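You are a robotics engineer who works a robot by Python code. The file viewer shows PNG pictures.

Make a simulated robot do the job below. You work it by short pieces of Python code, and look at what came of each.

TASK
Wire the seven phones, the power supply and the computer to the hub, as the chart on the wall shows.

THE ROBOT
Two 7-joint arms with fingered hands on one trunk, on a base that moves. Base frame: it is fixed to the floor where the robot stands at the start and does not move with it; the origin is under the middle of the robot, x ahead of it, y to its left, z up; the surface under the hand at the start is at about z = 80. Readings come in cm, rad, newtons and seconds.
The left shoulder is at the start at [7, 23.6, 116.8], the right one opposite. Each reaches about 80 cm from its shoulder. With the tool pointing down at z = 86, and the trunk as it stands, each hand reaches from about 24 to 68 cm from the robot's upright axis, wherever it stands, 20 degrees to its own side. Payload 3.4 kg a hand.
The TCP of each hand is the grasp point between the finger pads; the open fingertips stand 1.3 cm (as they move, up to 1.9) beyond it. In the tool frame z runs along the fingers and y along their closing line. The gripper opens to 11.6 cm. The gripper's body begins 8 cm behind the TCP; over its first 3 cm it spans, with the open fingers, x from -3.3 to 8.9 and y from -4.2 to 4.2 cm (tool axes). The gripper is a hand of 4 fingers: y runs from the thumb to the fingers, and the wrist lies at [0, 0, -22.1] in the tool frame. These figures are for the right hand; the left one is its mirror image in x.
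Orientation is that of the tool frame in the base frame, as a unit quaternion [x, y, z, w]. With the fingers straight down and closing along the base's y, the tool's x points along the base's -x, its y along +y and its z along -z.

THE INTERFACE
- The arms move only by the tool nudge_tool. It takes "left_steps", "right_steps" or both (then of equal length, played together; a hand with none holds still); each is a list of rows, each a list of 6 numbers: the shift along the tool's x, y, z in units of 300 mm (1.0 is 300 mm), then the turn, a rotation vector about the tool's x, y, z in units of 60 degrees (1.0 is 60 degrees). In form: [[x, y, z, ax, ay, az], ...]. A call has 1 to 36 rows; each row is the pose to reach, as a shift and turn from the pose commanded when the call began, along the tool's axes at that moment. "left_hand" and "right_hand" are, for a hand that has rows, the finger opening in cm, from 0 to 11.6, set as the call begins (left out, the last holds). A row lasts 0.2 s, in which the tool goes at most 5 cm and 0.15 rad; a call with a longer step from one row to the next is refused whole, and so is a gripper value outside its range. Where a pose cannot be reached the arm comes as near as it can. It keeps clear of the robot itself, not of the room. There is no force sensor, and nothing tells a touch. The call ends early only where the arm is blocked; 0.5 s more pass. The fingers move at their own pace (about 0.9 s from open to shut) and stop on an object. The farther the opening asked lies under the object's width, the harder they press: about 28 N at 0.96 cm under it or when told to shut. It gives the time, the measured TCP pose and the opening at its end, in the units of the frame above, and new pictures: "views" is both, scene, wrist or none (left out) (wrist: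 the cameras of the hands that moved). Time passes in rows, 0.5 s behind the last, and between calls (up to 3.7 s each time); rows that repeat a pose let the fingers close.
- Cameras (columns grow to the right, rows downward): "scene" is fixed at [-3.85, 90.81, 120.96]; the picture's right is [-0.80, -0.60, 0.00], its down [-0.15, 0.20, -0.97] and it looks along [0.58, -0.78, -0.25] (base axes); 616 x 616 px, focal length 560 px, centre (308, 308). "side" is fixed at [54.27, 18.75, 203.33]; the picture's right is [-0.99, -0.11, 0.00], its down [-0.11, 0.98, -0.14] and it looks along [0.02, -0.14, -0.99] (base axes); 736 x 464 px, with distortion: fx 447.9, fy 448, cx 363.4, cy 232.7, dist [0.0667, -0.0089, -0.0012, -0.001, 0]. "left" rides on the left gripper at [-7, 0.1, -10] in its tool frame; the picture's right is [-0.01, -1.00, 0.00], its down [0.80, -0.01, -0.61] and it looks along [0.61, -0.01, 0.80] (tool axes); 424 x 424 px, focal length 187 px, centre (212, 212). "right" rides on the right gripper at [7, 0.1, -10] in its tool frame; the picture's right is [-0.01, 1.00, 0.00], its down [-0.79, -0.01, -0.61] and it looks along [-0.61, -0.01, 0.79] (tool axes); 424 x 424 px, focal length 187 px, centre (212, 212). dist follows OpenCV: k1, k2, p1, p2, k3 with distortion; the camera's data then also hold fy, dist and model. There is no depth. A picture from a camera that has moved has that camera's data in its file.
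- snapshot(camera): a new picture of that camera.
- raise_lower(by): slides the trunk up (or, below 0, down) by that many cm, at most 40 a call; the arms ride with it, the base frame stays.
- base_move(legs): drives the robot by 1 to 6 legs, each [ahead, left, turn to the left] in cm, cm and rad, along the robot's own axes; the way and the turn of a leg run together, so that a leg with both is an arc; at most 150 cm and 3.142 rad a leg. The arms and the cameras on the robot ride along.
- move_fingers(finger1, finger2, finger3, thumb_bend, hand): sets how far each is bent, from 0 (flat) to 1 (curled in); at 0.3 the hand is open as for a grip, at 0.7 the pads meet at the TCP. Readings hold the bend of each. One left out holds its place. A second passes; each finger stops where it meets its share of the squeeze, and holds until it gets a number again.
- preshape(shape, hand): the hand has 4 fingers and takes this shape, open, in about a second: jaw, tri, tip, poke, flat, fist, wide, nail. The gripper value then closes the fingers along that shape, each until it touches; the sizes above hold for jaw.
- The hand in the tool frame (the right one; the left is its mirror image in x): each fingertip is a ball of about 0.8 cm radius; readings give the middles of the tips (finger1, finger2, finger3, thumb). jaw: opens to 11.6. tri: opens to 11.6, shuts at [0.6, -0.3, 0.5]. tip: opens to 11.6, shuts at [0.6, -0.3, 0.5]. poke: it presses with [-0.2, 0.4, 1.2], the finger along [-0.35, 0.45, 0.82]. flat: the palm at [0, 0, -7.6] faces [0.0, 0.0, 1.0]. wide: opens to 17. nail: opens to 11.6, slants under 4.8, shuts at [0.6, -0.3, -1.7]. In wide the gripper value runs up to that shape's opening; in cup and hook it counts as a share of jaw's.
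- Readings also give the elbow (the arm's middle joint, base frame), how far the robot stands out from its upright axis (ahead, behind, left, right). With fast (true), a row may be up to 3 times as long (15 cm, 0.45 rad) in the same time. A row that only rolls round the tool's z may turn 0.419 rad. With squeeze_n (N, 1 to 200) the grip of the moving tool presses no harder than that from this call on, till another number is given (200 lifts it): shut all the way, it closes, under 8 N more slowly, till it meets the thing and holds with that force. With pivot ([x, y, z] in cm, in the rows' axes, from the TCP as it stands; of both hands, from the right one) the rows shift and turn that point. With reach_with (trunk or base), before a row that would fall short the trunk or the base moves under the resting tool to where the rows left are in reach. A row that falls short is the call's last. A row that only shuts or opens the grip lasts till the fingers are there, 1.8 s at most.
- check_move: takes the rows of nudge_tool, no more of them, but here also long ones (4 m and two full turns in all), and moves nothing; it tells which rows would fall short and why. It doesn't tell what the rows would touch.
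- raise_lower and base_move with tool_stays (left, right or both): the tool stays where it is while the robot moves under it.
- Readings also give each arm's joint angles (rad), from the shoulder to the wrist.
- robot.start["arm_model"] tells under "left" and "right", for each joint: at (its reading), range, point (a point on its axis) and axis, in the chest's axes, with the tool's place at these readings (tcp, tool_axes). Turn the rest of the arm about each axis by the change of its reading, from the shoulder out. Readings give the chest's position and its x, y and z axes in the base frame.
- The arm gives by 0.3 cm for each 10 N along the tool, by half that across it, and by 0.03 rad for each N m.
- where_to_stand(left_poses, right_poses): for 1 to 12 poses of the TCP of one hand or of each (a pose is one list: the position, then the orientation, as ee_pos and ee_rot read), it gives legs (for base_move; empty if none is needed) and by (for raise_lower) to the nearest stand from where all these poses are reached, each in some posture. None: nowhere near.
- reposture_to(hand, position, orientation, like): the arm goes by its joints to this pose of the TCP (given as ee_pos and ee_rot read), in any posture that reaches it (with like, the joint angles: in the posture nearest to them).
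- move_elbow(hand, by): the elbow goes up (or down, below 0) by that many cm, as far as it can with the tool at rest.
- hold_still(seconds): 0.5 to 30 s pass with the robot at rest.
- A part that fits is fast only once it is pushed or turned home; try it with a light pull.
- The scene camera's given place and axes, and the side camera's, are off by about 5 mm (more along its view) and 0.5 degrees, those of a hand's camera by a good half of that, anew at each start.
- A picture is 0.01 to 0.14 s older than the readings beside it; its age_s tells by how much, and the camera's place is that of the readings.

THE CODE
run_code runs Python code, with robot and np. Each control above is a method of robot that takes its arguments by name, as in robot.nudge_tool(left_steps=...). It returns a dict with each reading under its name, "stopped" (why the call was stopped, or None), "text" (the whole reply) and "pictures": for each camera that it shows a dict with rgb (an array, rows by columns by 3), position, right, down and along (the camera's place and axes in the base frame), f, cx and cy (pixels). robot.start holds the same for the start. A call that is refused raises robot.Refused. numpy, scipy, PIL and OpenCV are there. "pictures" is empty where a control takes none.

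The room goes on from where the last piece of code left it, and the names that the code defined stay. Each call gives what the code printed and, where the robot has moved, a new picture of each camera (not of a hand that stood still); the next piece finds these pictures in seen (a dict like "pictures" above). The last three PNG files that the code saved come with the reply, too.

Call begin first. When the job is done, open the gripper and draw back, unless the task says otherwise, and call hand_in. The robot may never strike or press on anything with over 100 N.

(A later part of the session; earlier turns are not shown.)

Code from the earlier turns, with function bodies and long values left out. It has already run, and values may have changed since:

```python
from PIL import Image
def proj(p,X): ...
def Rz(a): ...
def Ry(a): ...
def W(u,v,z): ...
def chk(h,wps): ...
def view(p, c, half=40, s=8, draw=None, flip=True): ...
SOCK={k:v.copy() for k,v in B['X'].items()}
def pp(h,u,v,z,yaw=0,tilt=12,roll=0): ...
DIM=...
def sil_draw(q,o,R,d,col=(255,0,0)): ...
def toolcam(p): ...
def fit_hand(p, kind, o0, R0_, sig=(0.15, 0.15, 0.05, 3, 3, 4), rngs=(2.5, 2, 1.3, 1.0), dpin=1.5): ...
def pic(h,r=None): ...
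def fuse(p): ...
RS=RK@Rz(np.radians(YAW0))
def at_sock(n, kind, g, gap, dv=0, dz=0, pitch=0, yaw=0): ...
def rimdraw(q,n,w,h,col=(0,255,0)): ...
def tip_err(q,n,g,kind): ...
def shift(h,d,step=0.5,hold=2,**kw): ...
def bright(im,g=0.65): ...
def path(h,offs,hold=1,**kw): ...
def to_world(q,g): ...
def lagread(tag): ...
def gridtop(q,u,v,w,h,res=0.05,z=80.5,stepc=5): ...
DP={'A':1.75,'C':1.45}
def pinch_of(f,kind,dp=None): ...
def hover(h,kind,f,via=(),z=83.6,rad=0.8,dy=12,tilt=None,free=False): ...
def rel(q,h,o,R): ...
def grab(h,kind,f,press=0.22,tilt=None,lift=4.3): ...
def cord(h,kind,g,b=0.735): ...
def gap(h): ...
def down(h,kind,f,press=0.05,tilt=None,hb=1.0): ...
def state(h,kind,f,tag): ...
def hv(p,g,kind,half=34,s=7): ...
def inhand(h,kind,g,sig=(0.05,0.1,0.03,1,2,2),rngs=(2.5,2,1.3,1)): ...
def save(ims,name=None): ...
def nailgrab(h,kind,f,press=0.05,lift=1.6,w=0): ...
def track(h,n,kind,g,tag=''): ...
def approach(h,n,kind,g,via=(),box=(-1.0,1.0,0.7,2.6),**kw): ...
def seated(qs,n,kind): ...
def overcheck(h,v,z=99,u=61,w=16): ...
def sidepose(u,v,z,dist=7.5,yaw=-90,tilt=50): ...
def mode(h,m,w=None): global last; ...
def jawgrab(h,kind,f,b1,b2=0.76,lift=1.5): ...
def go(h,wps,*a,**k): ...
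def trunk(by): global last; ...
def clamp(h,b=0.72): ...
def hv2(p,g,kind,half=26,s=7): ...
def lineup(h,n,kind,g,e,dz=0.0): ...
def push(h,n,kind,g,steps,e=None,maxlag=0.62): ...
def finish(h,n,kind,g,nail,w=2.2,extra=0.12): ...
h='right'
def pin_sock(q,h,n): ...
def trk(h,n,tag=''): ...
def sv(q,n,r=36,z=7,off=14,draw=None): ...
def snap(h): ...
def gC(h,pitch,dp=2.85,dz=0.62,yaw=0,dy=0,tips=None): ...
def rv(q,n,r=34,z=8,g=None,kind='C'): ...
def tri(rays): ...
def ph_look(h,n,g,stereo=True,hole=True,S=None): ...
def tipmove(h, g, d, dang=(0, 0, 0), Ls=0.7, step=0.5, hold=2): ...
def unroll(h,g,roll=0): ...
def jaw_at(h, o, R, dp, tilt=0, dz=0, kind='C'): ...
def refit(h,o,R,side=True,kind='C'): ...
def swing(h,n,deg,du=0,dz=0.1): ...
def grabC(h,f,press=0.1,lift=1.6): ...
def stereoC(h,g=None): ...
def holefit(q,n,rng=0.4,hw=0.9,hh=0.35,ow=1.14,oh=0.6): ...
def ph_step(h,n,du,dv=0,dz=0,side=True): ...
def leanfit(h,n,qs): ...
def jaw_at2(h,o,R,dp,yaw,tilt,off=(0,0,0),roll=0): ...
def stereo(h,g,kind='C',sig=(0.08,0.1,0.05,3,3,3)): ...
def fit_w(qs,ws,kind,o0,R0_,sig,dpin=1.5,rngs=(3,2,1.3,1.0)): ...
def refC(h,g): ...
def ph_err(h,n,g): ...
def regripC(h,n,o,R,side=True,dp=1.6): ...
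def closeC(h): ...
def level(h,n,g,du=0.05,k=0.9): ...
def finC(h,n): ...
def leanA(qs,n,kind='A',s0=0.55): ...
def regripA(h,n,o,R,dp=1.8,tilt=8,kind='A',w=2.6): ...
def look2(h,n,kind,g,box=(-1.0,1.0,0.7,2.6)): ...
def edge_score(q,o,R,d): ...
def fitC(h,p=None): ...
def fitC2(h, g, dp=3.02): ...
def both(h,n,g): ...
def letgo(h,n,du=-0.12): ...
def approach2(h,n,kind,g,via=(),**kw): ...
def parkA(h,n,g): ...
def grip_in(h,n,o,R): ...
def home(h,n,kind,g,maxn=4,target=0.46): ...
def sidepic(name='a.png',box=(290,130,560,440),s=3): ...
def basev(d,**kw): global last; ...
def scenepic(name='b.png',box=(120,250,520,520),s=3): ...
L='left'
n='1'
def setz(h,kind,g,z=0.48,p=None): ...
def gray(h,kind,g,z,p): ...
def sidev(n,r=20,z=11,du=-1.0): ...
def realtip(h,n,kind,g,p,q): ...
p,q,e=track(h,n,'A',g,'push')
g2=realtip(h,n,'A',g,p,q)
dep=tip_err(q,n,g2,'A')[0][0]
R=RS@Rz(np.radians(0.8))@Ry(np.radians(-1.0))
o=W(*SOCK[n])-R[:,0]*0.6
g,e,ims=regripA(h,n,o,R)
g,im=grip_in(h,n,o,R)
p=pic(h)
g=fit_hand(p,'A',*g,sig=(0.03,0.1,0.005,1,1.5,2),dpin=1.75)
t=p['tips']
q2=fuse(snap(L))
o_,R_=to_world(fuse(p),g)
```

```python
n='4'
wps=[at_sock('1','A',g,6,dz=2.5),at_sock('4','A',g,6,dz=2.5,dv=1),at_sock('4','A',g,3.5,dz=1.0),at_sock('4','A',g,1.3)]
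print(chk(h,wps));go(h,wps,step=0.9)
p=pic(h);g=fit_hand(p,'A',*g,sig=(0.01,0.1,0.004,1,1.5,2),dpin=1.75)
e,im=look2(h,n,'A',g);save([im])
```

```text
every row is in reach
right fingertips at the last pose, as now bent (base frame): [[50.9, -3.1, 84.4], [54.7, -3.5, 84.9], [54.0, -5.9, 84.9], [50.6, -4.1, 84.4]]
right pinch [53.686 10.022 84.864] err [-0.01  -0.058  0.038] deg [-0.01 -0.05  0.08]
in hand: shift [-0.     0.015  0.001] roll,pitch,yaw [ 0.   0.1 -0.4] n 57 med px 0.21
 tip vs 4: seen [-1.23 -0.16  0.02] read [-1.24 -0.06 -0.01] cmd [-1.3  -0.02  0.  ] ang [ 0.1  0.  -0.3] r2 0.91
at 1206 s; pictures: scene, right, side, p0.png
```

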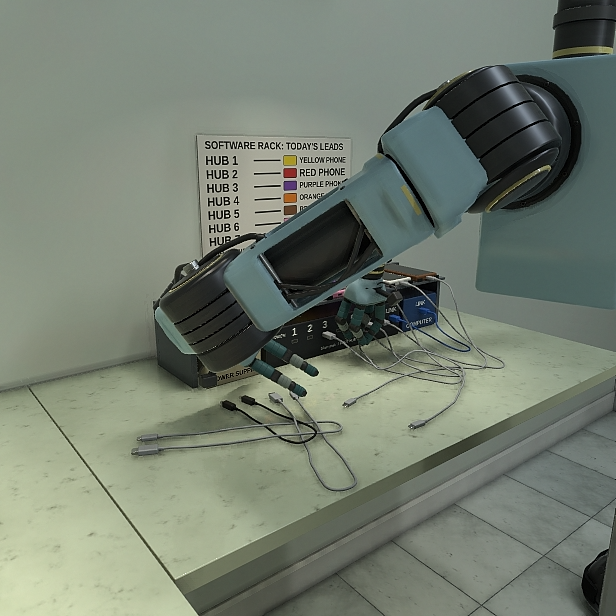

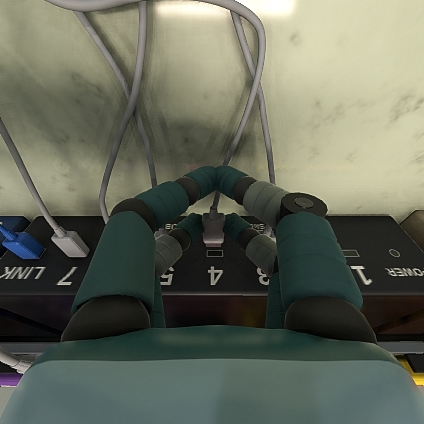

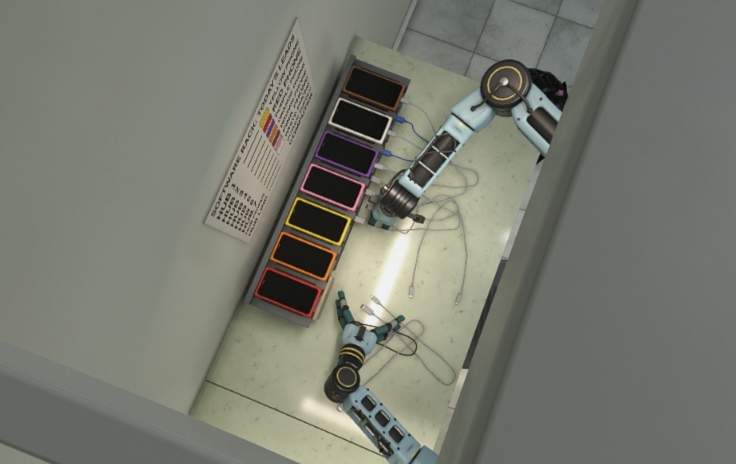

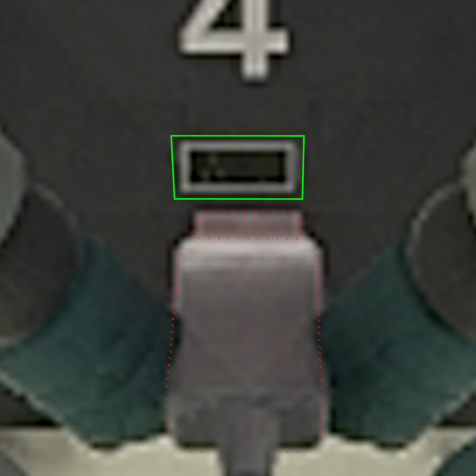

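```python
e,im=lineup(h,n,'A',g,e,0.0)
ims=[im]+push(h,n,'A',g,(0.35,0.25,0.25,0.2),e);save(ims)
```

```text
gap tip seen [-0.64  0.01 -0.01] cmd [-0.67  0.14 -0.01] lag [-0.04  0.13  0.  ] m 0.99
gap tip seen [-0.22  0.06 -0.04] cmd [-0.24  0.13  0.  ] lag [-0.01  0.07  0.04] m 0.98
push tip seen [ 0.21  0.06 -0.04] cmd [0.11 0.09 0.  ] lag [-0.1   0.03  0.04] m 0.98
push tip seen [ 0.37  0.02 -0.07] cmd [0.36 0.09 0.  ] lag [-0.01  0.07  0.07] m 0.97
push tip seen [ 0.49  0.04 -0.03] cmd [0.61 0.09 0.  ] lag [0.12 0.05 0.03] m 0.98
push tip seen [ 0.6   0.02 -0.01] cmd [0.81 0.09 0.  ] lag [0.21 0.07 0.01] m 0.98
at 1210 s; pictures: scene, right, side, p1.png
```

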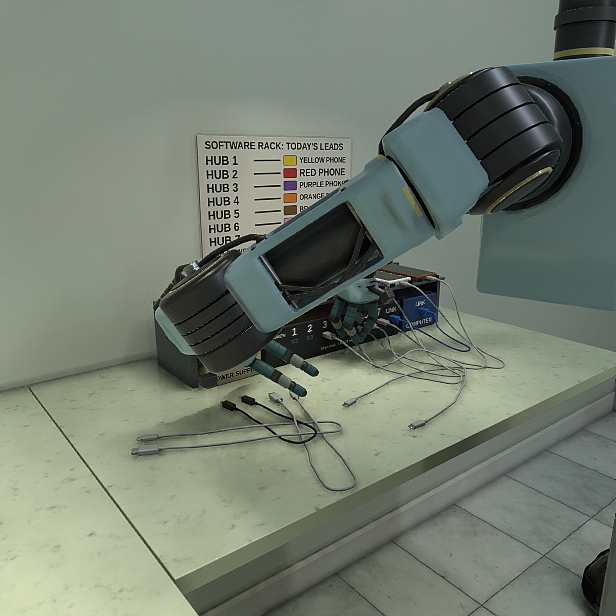

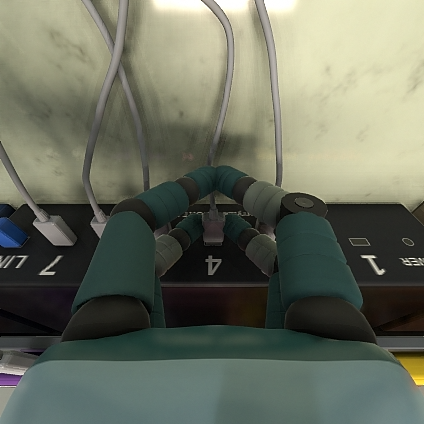

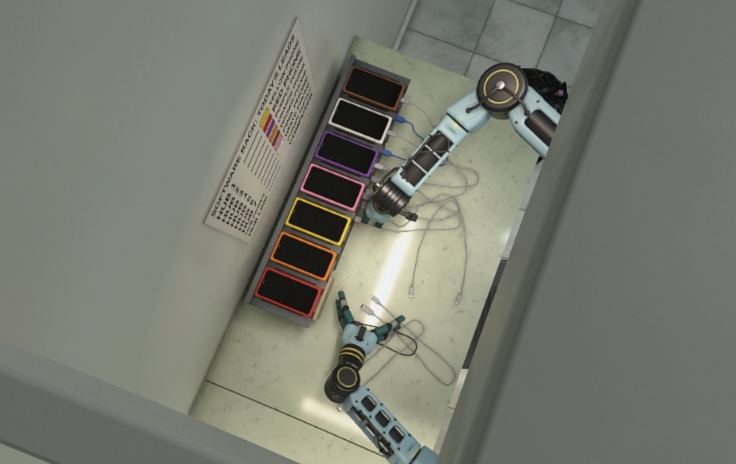

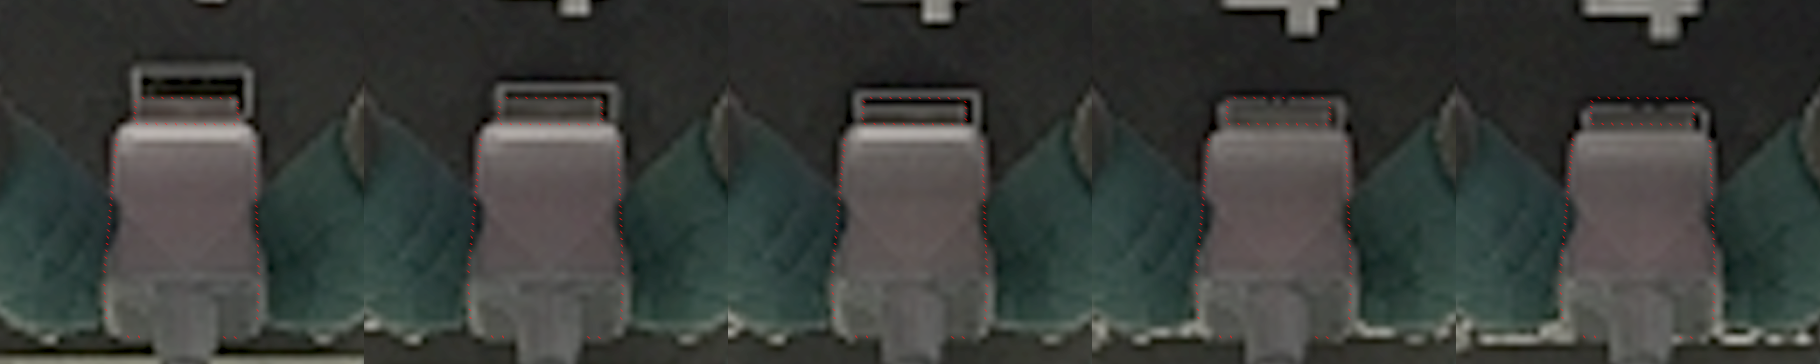

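```python
ims=push(h,n,'A',g,(0.2,))+home(h,n,'A',g);save(ims)
```

```text
push tip seen [ 0.78  0.02 -0.03] cmd [1.01 0.09 0.  ] lag [0.24 0.07 0.03] m 0.98
home tip seen [ 0.97  0.02 -0.05] cmd [1.14 0.09 0.  ] lag [0.17 0.07 0.05] m 0.98
in hand: shift [-0.136 -0.002  0.   ] roll,pitch,yaw [ 0.2 -0.2 -0.6] n 36 med px 0.24
     real depth 0.83
home tip seen [ 1.09  0.04 -0.1 ] cmd [1.27 0.09 0.  ] lag [0.18 0.05 0.1 ] m 0.98
in hand: shift [-0.069 -0.006  0.   ] roll,pitch,yaw [-0.1 -0.2 -0.6] n 36 med px 0.21
     real depth 1.02
home tip seen [ 1.16  0.05 -0.05] cmd [1.4  0.09 0.  ] lag [0.24 0.04 0.05] m 0.98
in hand: shift [-0.144 -0.004  0.   ] roll,pitch,yaw [ 0.1  0.1 -0.8] n 38 med px 0.17
     real depth 1.02
home tip seen [ 1.2   0.04 -0.05] cmd [1.53 0.09 0.  ] lag [0.34 0.05 0.05] m 0.97
in hand: shift [-0.145 -0.005  0.   ] roll,pitch,yaw [ 0.1  0.1 -0.7] n 34 med px 0.26
     real depth 1.05
at 1213 s; pictures: scene, right, side, p2.png
```

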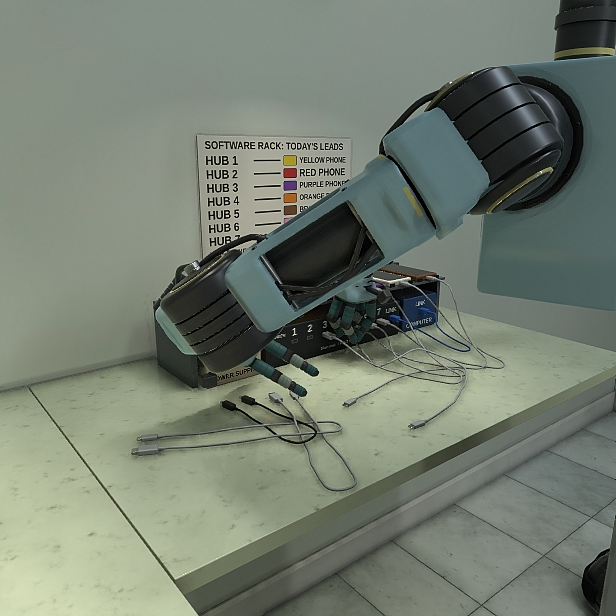

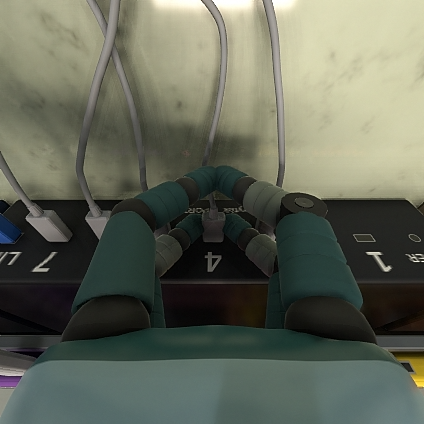

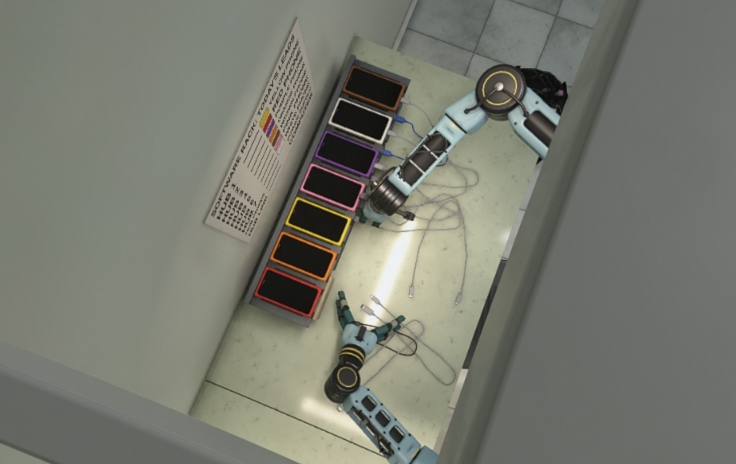

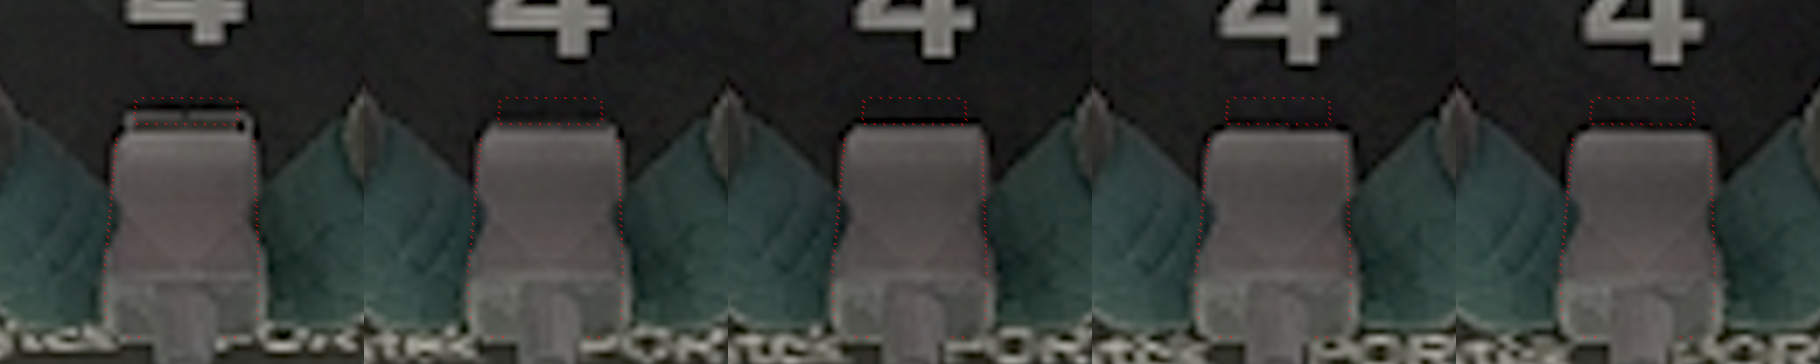

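```python
ims=finish(h,n,'A',g,True,w=2.3,extra=0.12);save(ims)
```

```text
home? tip seen [ 1.2   0.04 -0.05] cmd [1.65 0.09 0.  ] lag [0.45 0.05 0.05] m 0.97
pull  tip seen [ 1.09  0.02 -0.03] cmd [0.98 0.09 0.  ] lag [-0.11  0.07  0.03] m 0.98
open  tip seen [1.15 0.09 0.09] cmd [1.13 0.09 0.  ] lag [-0.02  0.   -0.09] m 0.97
up    tip seen [0.21 0.08 2.68] cmd [0.33 0.09 2.6 ] lag [ 0.12  0.01 -0.08] m 0.96
fit: shift [-0.393  0.02   0.285] roll,pitch,yaw [0.2 5.3 0.2] n [70, 69] med px 0.18
body front from face [-0.39  0.02  0.28]
at 1220 s; pictures: scene, right, side, p3.png
```

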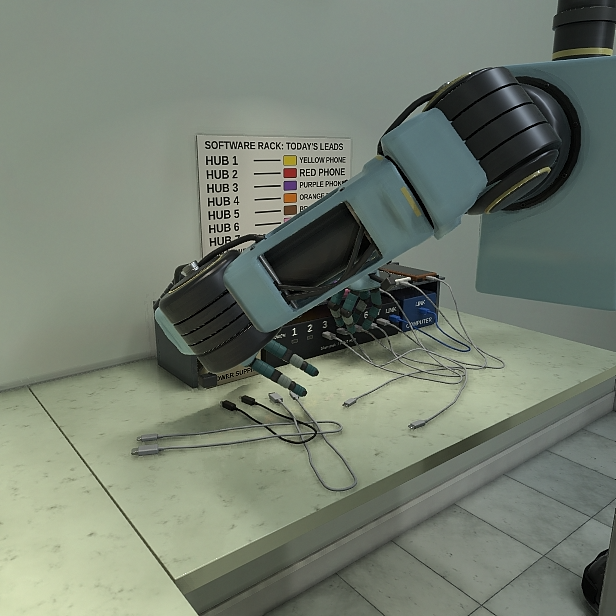

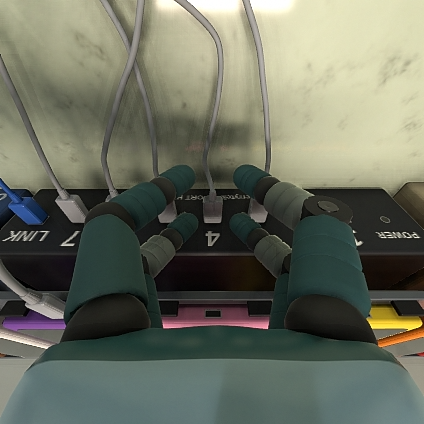

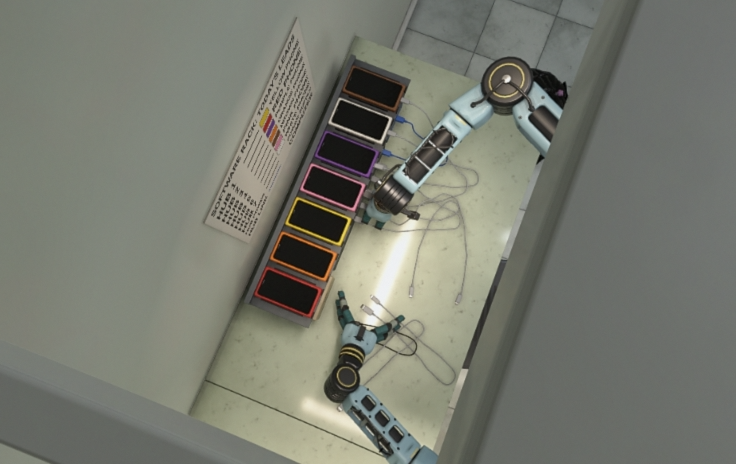

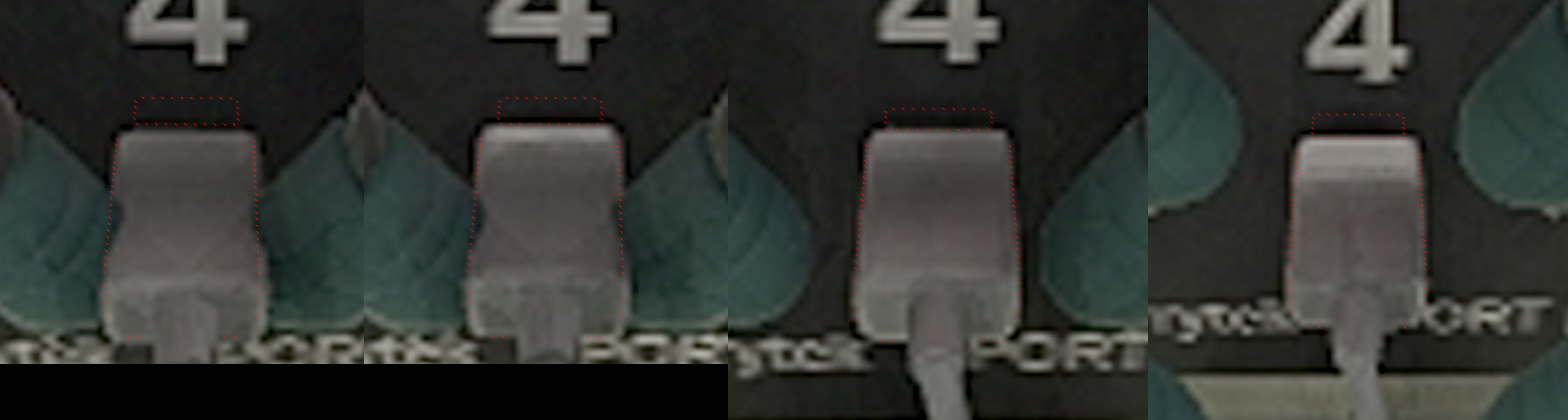

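```python
go(L,[sidepose(44,26,94,16),pp(L,40,56,102,-70,30)],astep=0.14)
path(h,[(-1,0,1.5),(-2,1.0,4),(-2.5,1.5,7)])
q,im=overcheck(h,10,z=98.5,u=62.5,w=20);Image.fromarray(im).save('a.png')
```

```text
left pinch [ 40.108  55.905 101.814] err [ 0.106 -0.095 -0.184] deg [0.03 0.11 0.02]
right pinch [62.522 10.167 98.59 ] err [0.022 0.157 0.09 ] deg [0.   0.   0.31]
at 1226 s; pictures: scene, right, left, side, a.png
```

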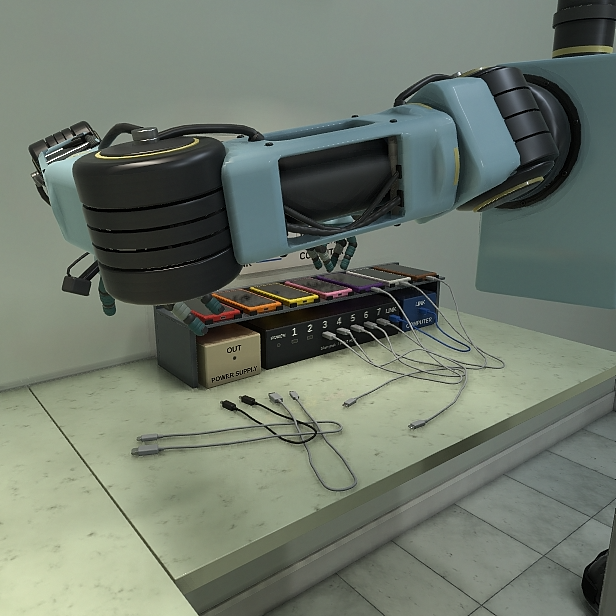

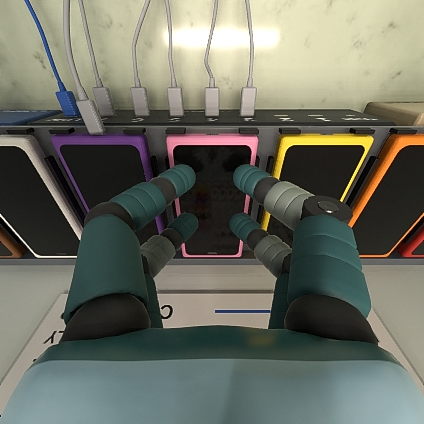

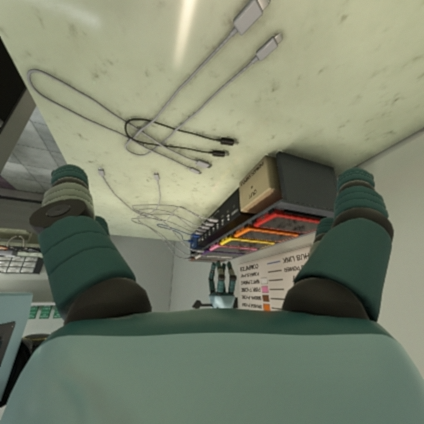

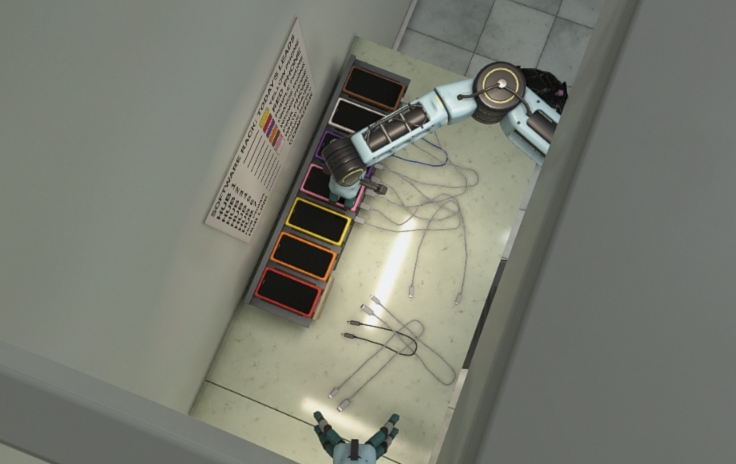

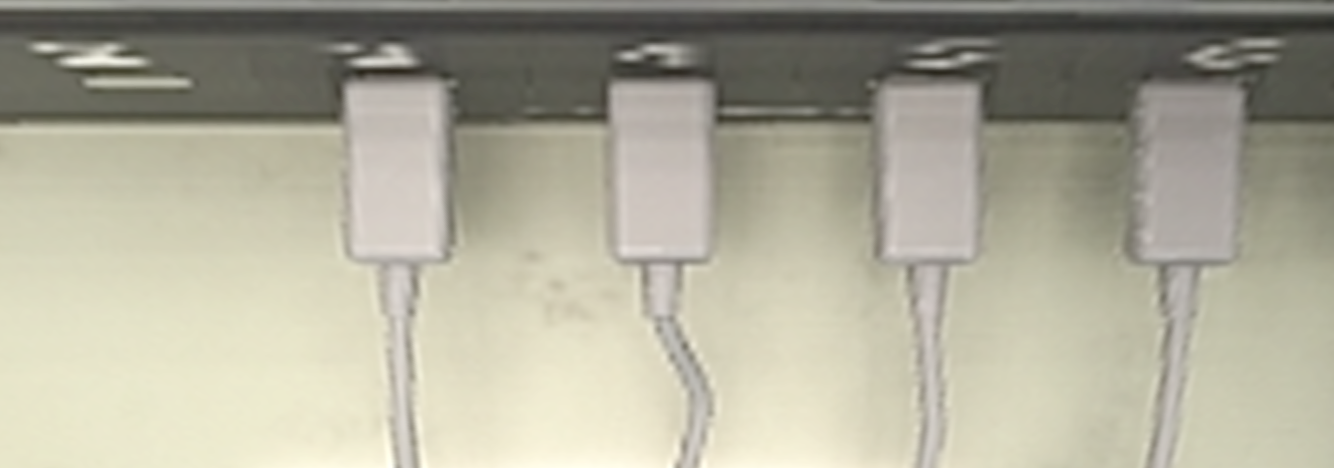

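```python
wps=[pp(h,50,12,100,0,0),pp(h,42,16,96,0,0)]
print(chk(h,wps));go(h,wps,step=2.5)
mode(h,'nail',1.6)
q=fuse(pic(h));Image.fromarray(bright(gridtop(q,33,14,44,28,0.035),.8)).save('a.png');scenepic(box=(300,290,520,450),s=5)
```

```text
every row is in reach
right fingertips at the last pose, as now bent (base frame): [[41.7, 6.9, 95.9], [45.3, 5.9, 96.0], [44.3, 2.2, 95.9], [40.6, 3.3, 95.9]]
right pinch [41.88 16.08 96.04] err [-0.12   0.074  0.04 ] deg [0.  0.  0.2]
at 1233 s; pictures: scene, right, side, a.png, b.png
```

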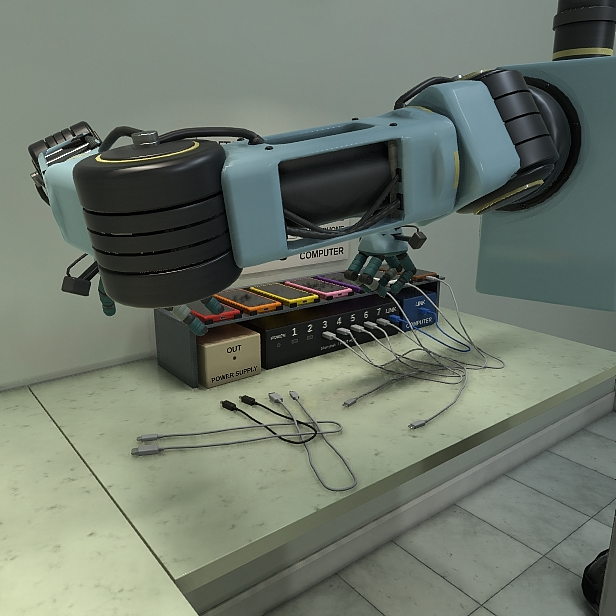

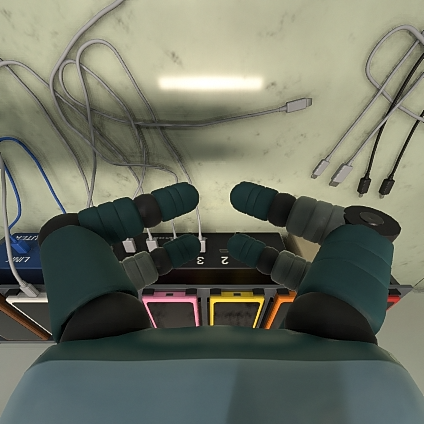

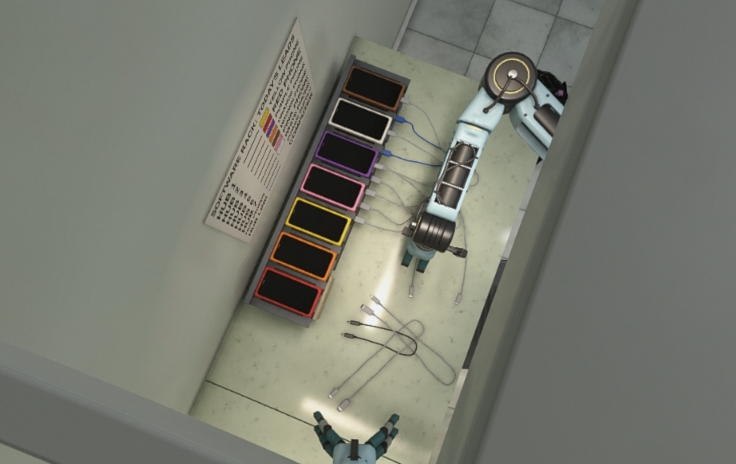

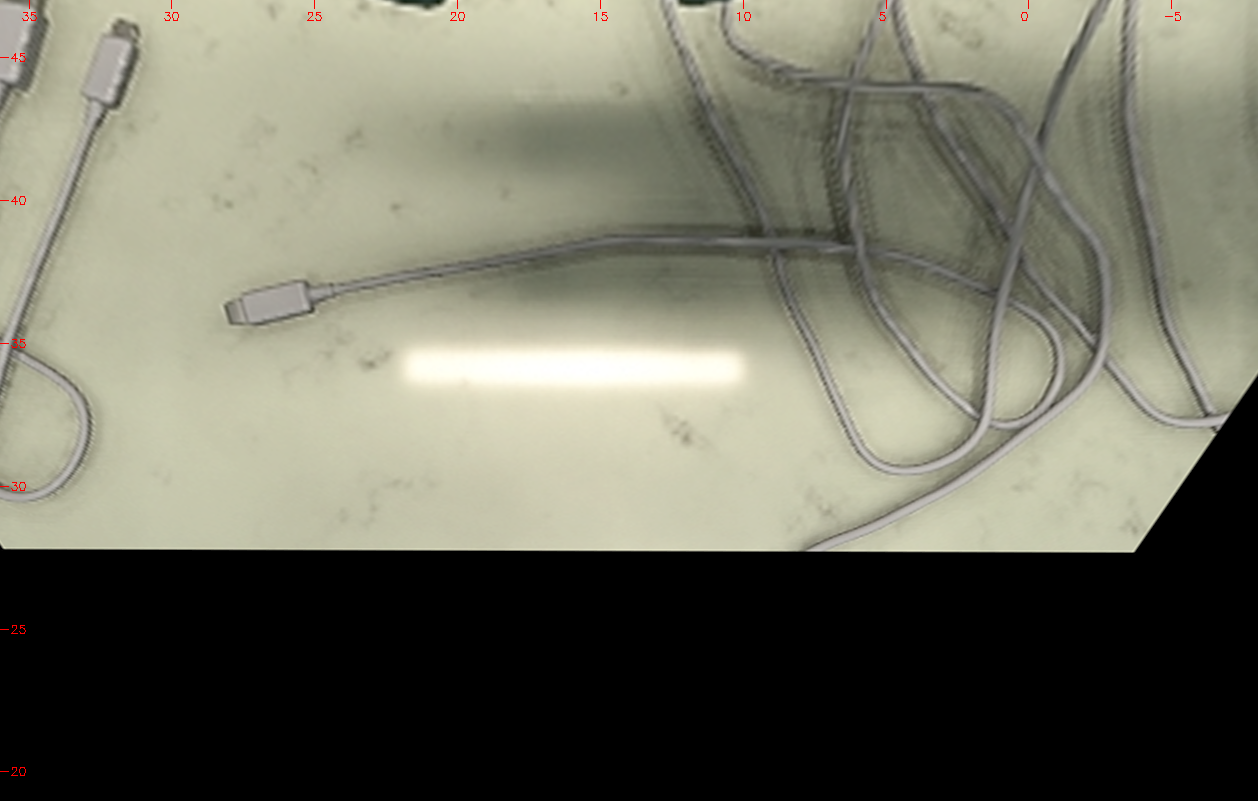

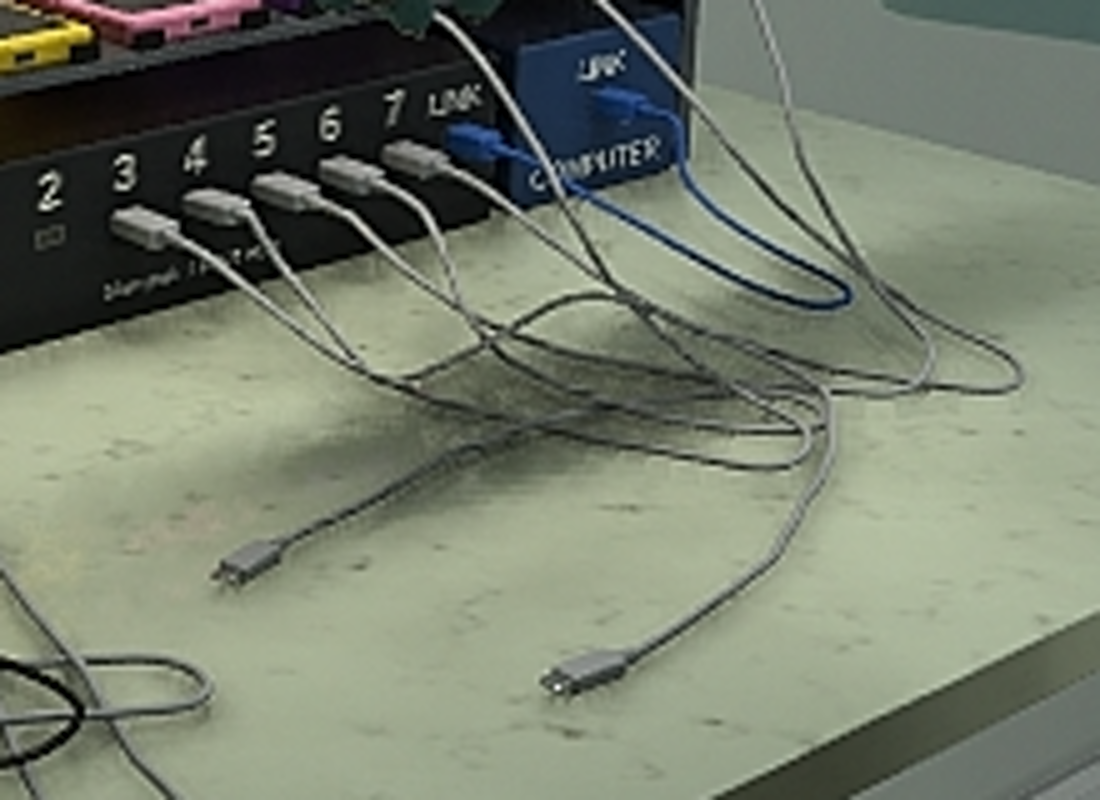

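```python
DP['C']=2.85
f=np.array([36.2,27.35,100.0])
via=[pp(h,39,22,92,50,0)]
print(chk(h,via+[pp(h,*pinch_of(f,'C'),86.5,f[2],0),pp(h,*pinch_of(f,'C'),80.7,f[2],0)]))
f=hover(h,'C',f,via=via,z=83,tilt=0,rad=0.5,dy=6)
```

```text
every row is in reach
right fingertips at the last pose, as now bent (base frame): [[40.2, 10.0, 80.5], [40.5, 13.8, 80.5], [43.7, 13.4, 80.6], [43.3, 9.7, 80.6]]
right pinch [36.754 24.473 83.002] err [ 0.055 -0.078  0.01 ] deg [-0.22 -0.13 -0.24]
plug [ 36.27  27.33 103.36] moved [ 0.07 -0.02  3.36]
at 1237 s; pictures: scene, right, side, p4.png
```

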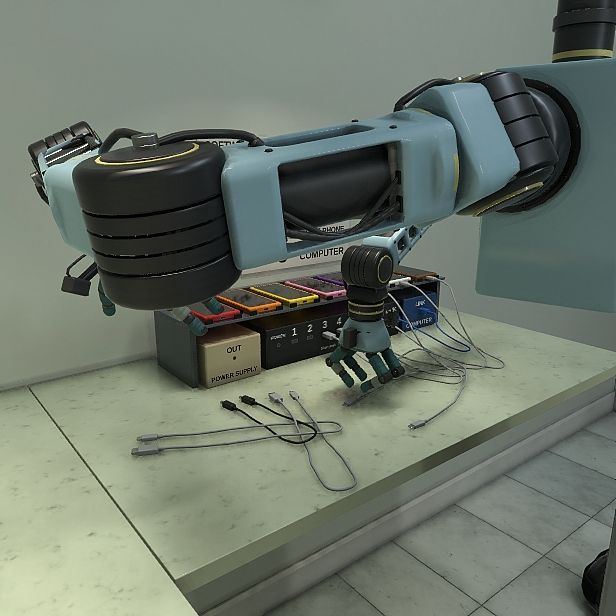

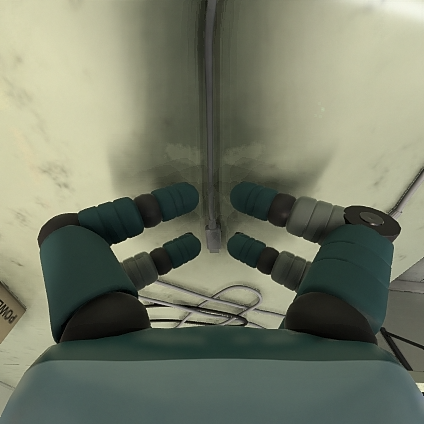

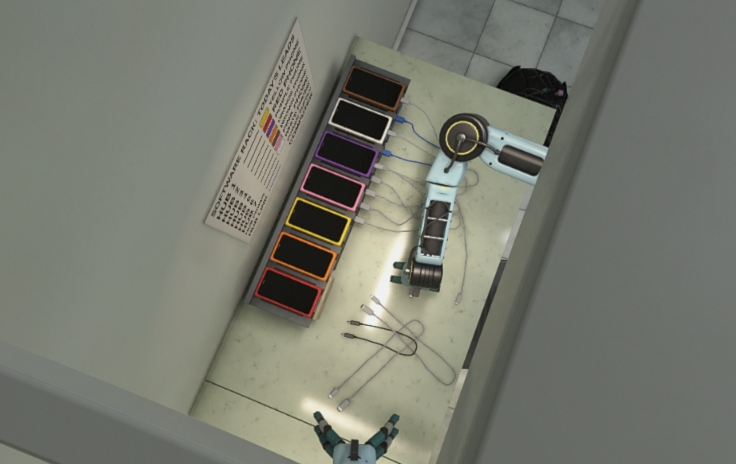

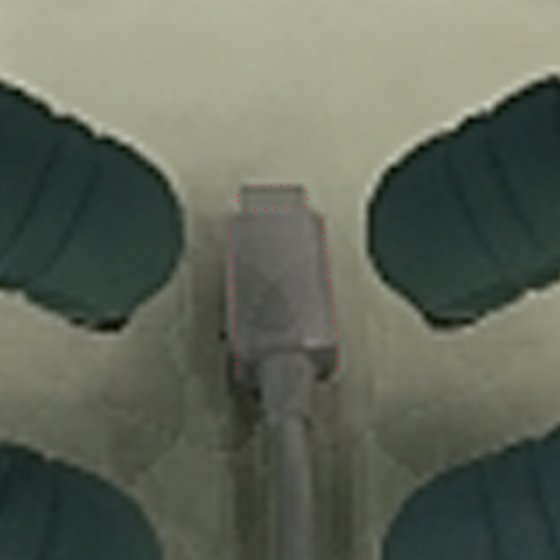

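```python
g,ims=grabC(h,f);save(ims)
```

```text
pinch in plug frame [-2.79 -0.11  1.44] yaw 102.3
down [-2.76 -0.08  0.38] read-cmd z 0.06
shut gaps -0.57 -0.45
in hand: shift [-0.021 -0.093 -0.002] roll,pitch,yaw [-0.   0.4  1.1] n 34 med px 0.25
  start (8, -3, 0.16) pinch in plug [-2.88 -0.07  0.67] gaps -0.54 -0.45 pitch up 7.6
at 1242 s; pictures: scene, right, side, p5.png
```

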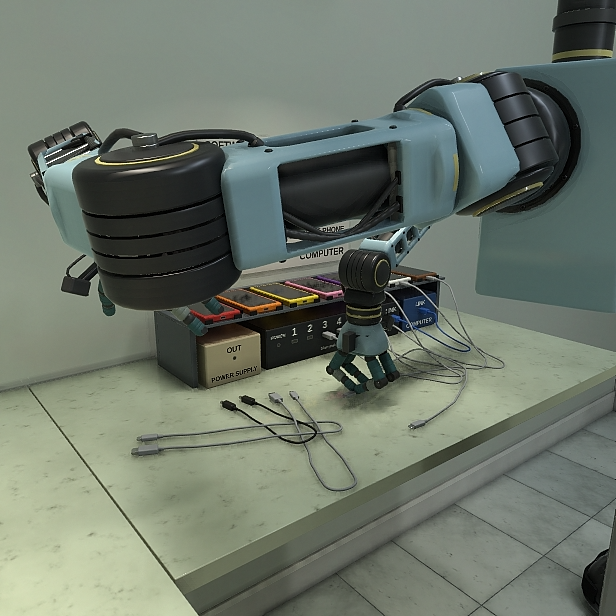

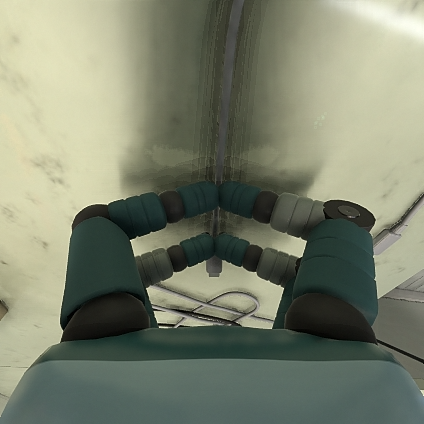

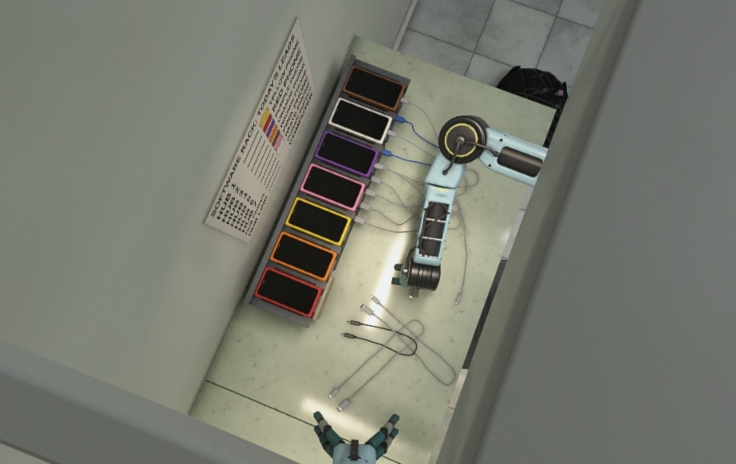

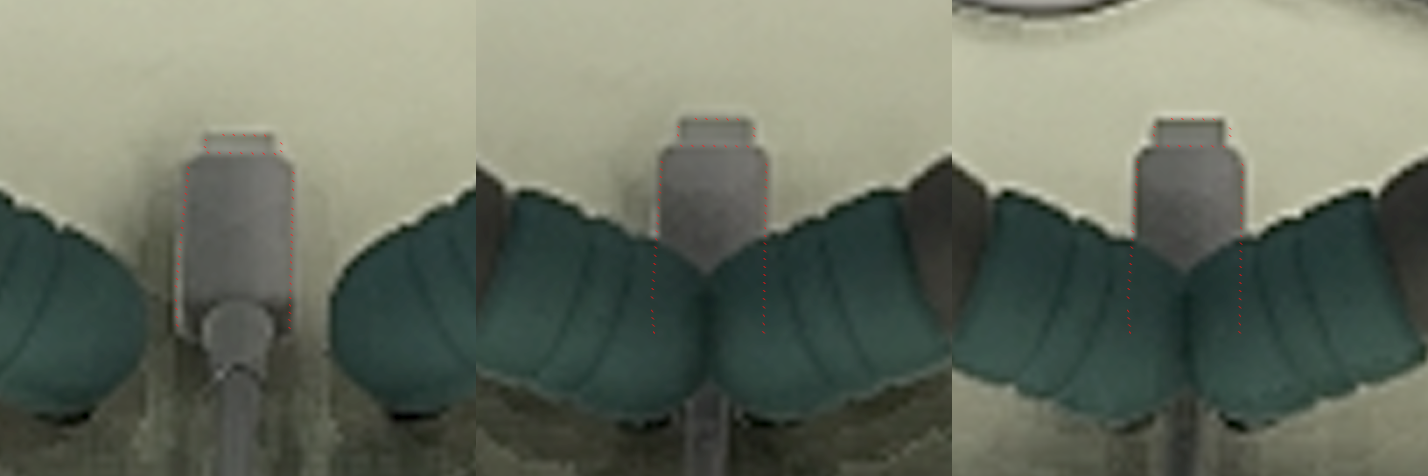

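```python
n='pink'
wps=[pp(h,40,23,86,80,0),pp(h,46,18,92,40,0),pp(h,51,12,95.5,5,0),pp(h,55.5,10,95.7,0,0)]
print(chk(h,wps+[at_sock(n,'C',g,4,dz=0.1)]))
go(h,wps[:2],step=0.9,astep=0.08);go(h,wps[2:],step=0.7,astep=0.08)
g,im=fitC(h)
go(h,[pp(h,51,10,95.2,0,0),at_sock(n,'C',g,4,dz=0.1)],step=0.8)
g,im2=fitC(h);g=fitC2(h,g);save([im,im2,hv(pic(h),g,'C')]);scenepic(box=(300,240,520,450),s=4)
```

```text
every row is in reach
right fingertips at the last pose, as now bent (base frame): [[47.7, -2.2, 93.9], [51.3, -3.3, 93.5], [51.0, -4.5, 93.5], [47.4, -3.4, 93.9]]
right pinch [46.306 18.003 91.982] err [ 0.303  0.01  -0.02 ] deg [0.3  0.16 0.09]
right pinch [55.481 10.152 95.651] err [-0.026  0.151 -0.04 ] deg [0.2  0.26 0.2 ]
in hand: shift [-0.1    0.067 -0.008] roll,pitch,yaw [-0.  -0.7 -0.7] n 35 med px 0.22
  start (12, 0, 0.16) pinch in plug [-2.75 -0.23  0.67] gaps -0.33 -0.39 pitch up 12.7
right pinch [50.364 10.016 93.379] err [ 0.049  0.078 -0.095] deg [ 0.11  0.05 -0.27]
in hand: shift [-0.055 -0.05  -0.011] roll,pitch,yaw [ 0.  -0.7  0.7] n 35 med px 0.11
  start (10, 3, 0.05) pinch in plug [-2.82 -0.    0.68] gaps -0.4 -0.39 pitch up 10.7
in hand: shift [-0.    -0.035 -0.   ] roll,pitch,yaw [0.  0.2 0.2] n 37 med px 0.11
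  pitch up 9.2
at 1257 s; pictures: scene, right, side, p6.png, b.png
```

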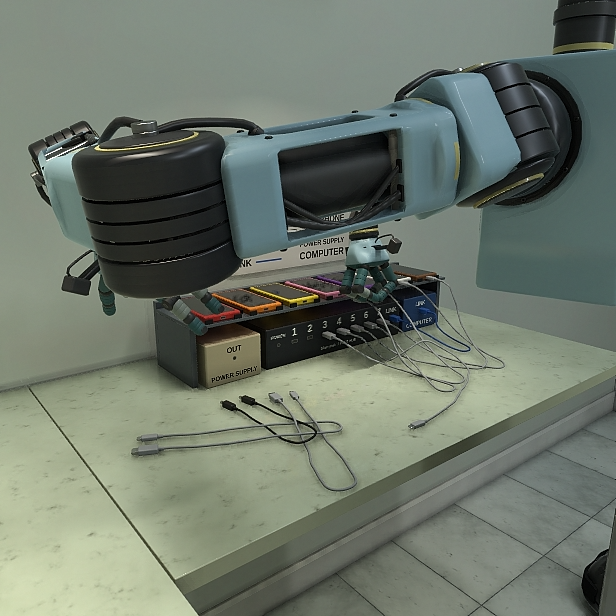

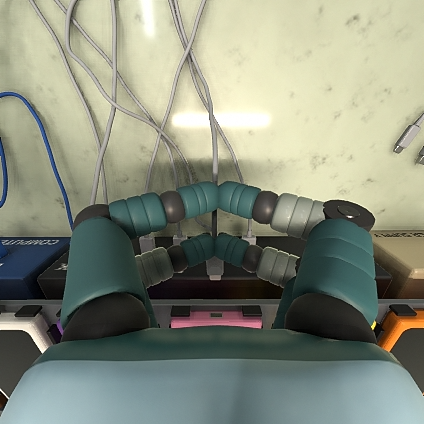

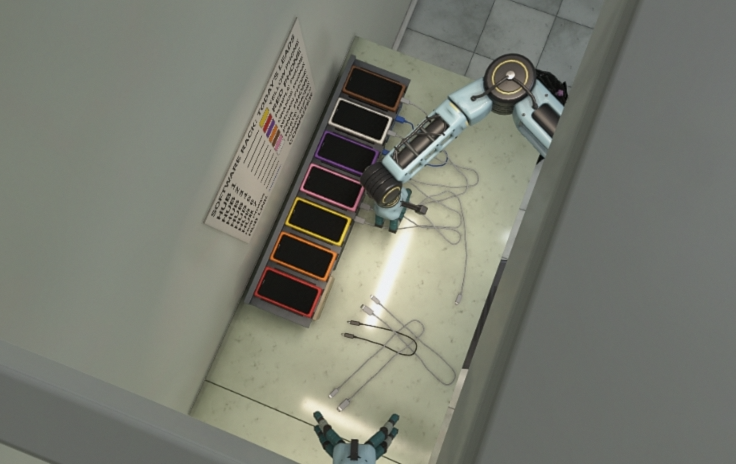

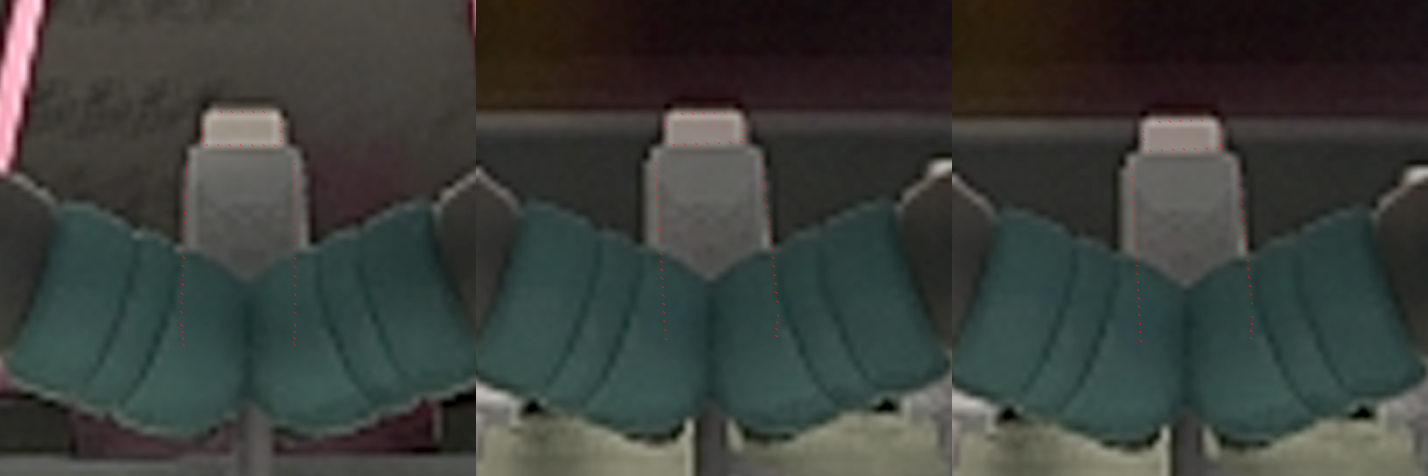

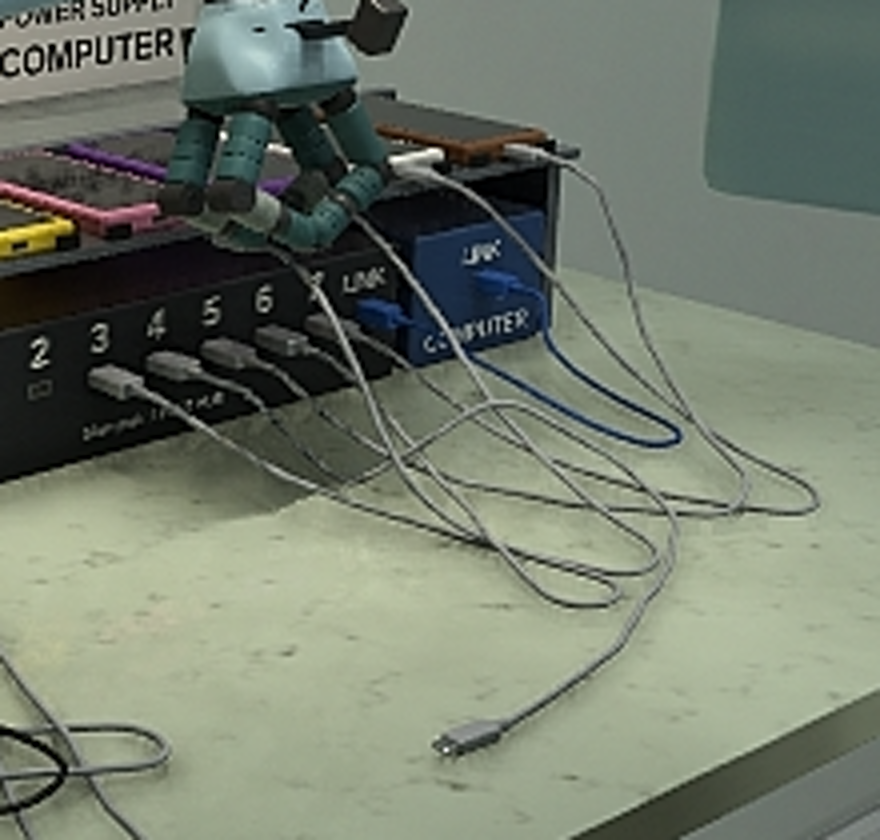

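```python
def fitC3(h,dp=3.02,ya=0):
    p=pic(h);q=toolcam(p);d=DIM['C']
    best=max(((pi,dy) for pi in np.arange(0,22,1.25) for dy in (-0.06,0,0.05,0.1,0.16)),key=lambda a:edge_score(q,*gC(h,a[0],dp,0.68,ya,a[1],p['tips']),d))
    g=fit_hand(p,'C',*gC(h,best[0],dp,0.68,ya,best[1],p['tips']),sig=(0.002,0.1,0.002,0.1,3,0.3),dpin=2.85,rngs=(1.5,1.2,1));print('  pitch up',-np.degrees(np.arcsin(g[1][2,0])).round(1),best);return g
g=fitC3(h)
for ds in (13,15,17):
    wps=[pp(L,44,44,102,-70,30),sidepose(45,10,93.5,ds)];c_=chk(L,wps);print(ds,c_[:200])
    if 'every row' in c_: go(L,wps,astep=0.14,step=2);break
go(h,at_sock(n,'C',g,2.0,dz=0.12),step=0.6)
q2=fuse(snap(L));p=pic(h);q=fuse(p);o,R=to_world(q,g)
save([hv(p,g,'C'),bright(view(q2,proj(q2,o)[0],24,12,sil_draw(q2,o,R,DIM['C'])+rimdraw(q2,n,1.1,0.55)),.8)])
```

```text
in hand: shift [0.    0.021 0.   ] roll,pitch,yaw [-0.  -0.6  0.1] n 30 med px 0.07
  pitch up 8.1 (np.float64(7.5), 0.1)
13 every row is in reach
left fingertips at the last pose, as now bent (base frame): [[41.9, 13.6, 91.2], [41.3, 11.4, 94.2], [57.2, 6.9, 94.3], [57.7, 9.3, 91.4]]
left pinch [45.079 21.462 93.668] err [ 0.083  0.011 -0.01 ] deg [ 0.29 -0.15 -0.01]
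right pinch [52.204  9.944 93.514] err [ 0.087 -0.132  0.062] deg [0.24 0.01 0.05]
at 1266 s; pictures: scene, right, left, side, p0.png
```

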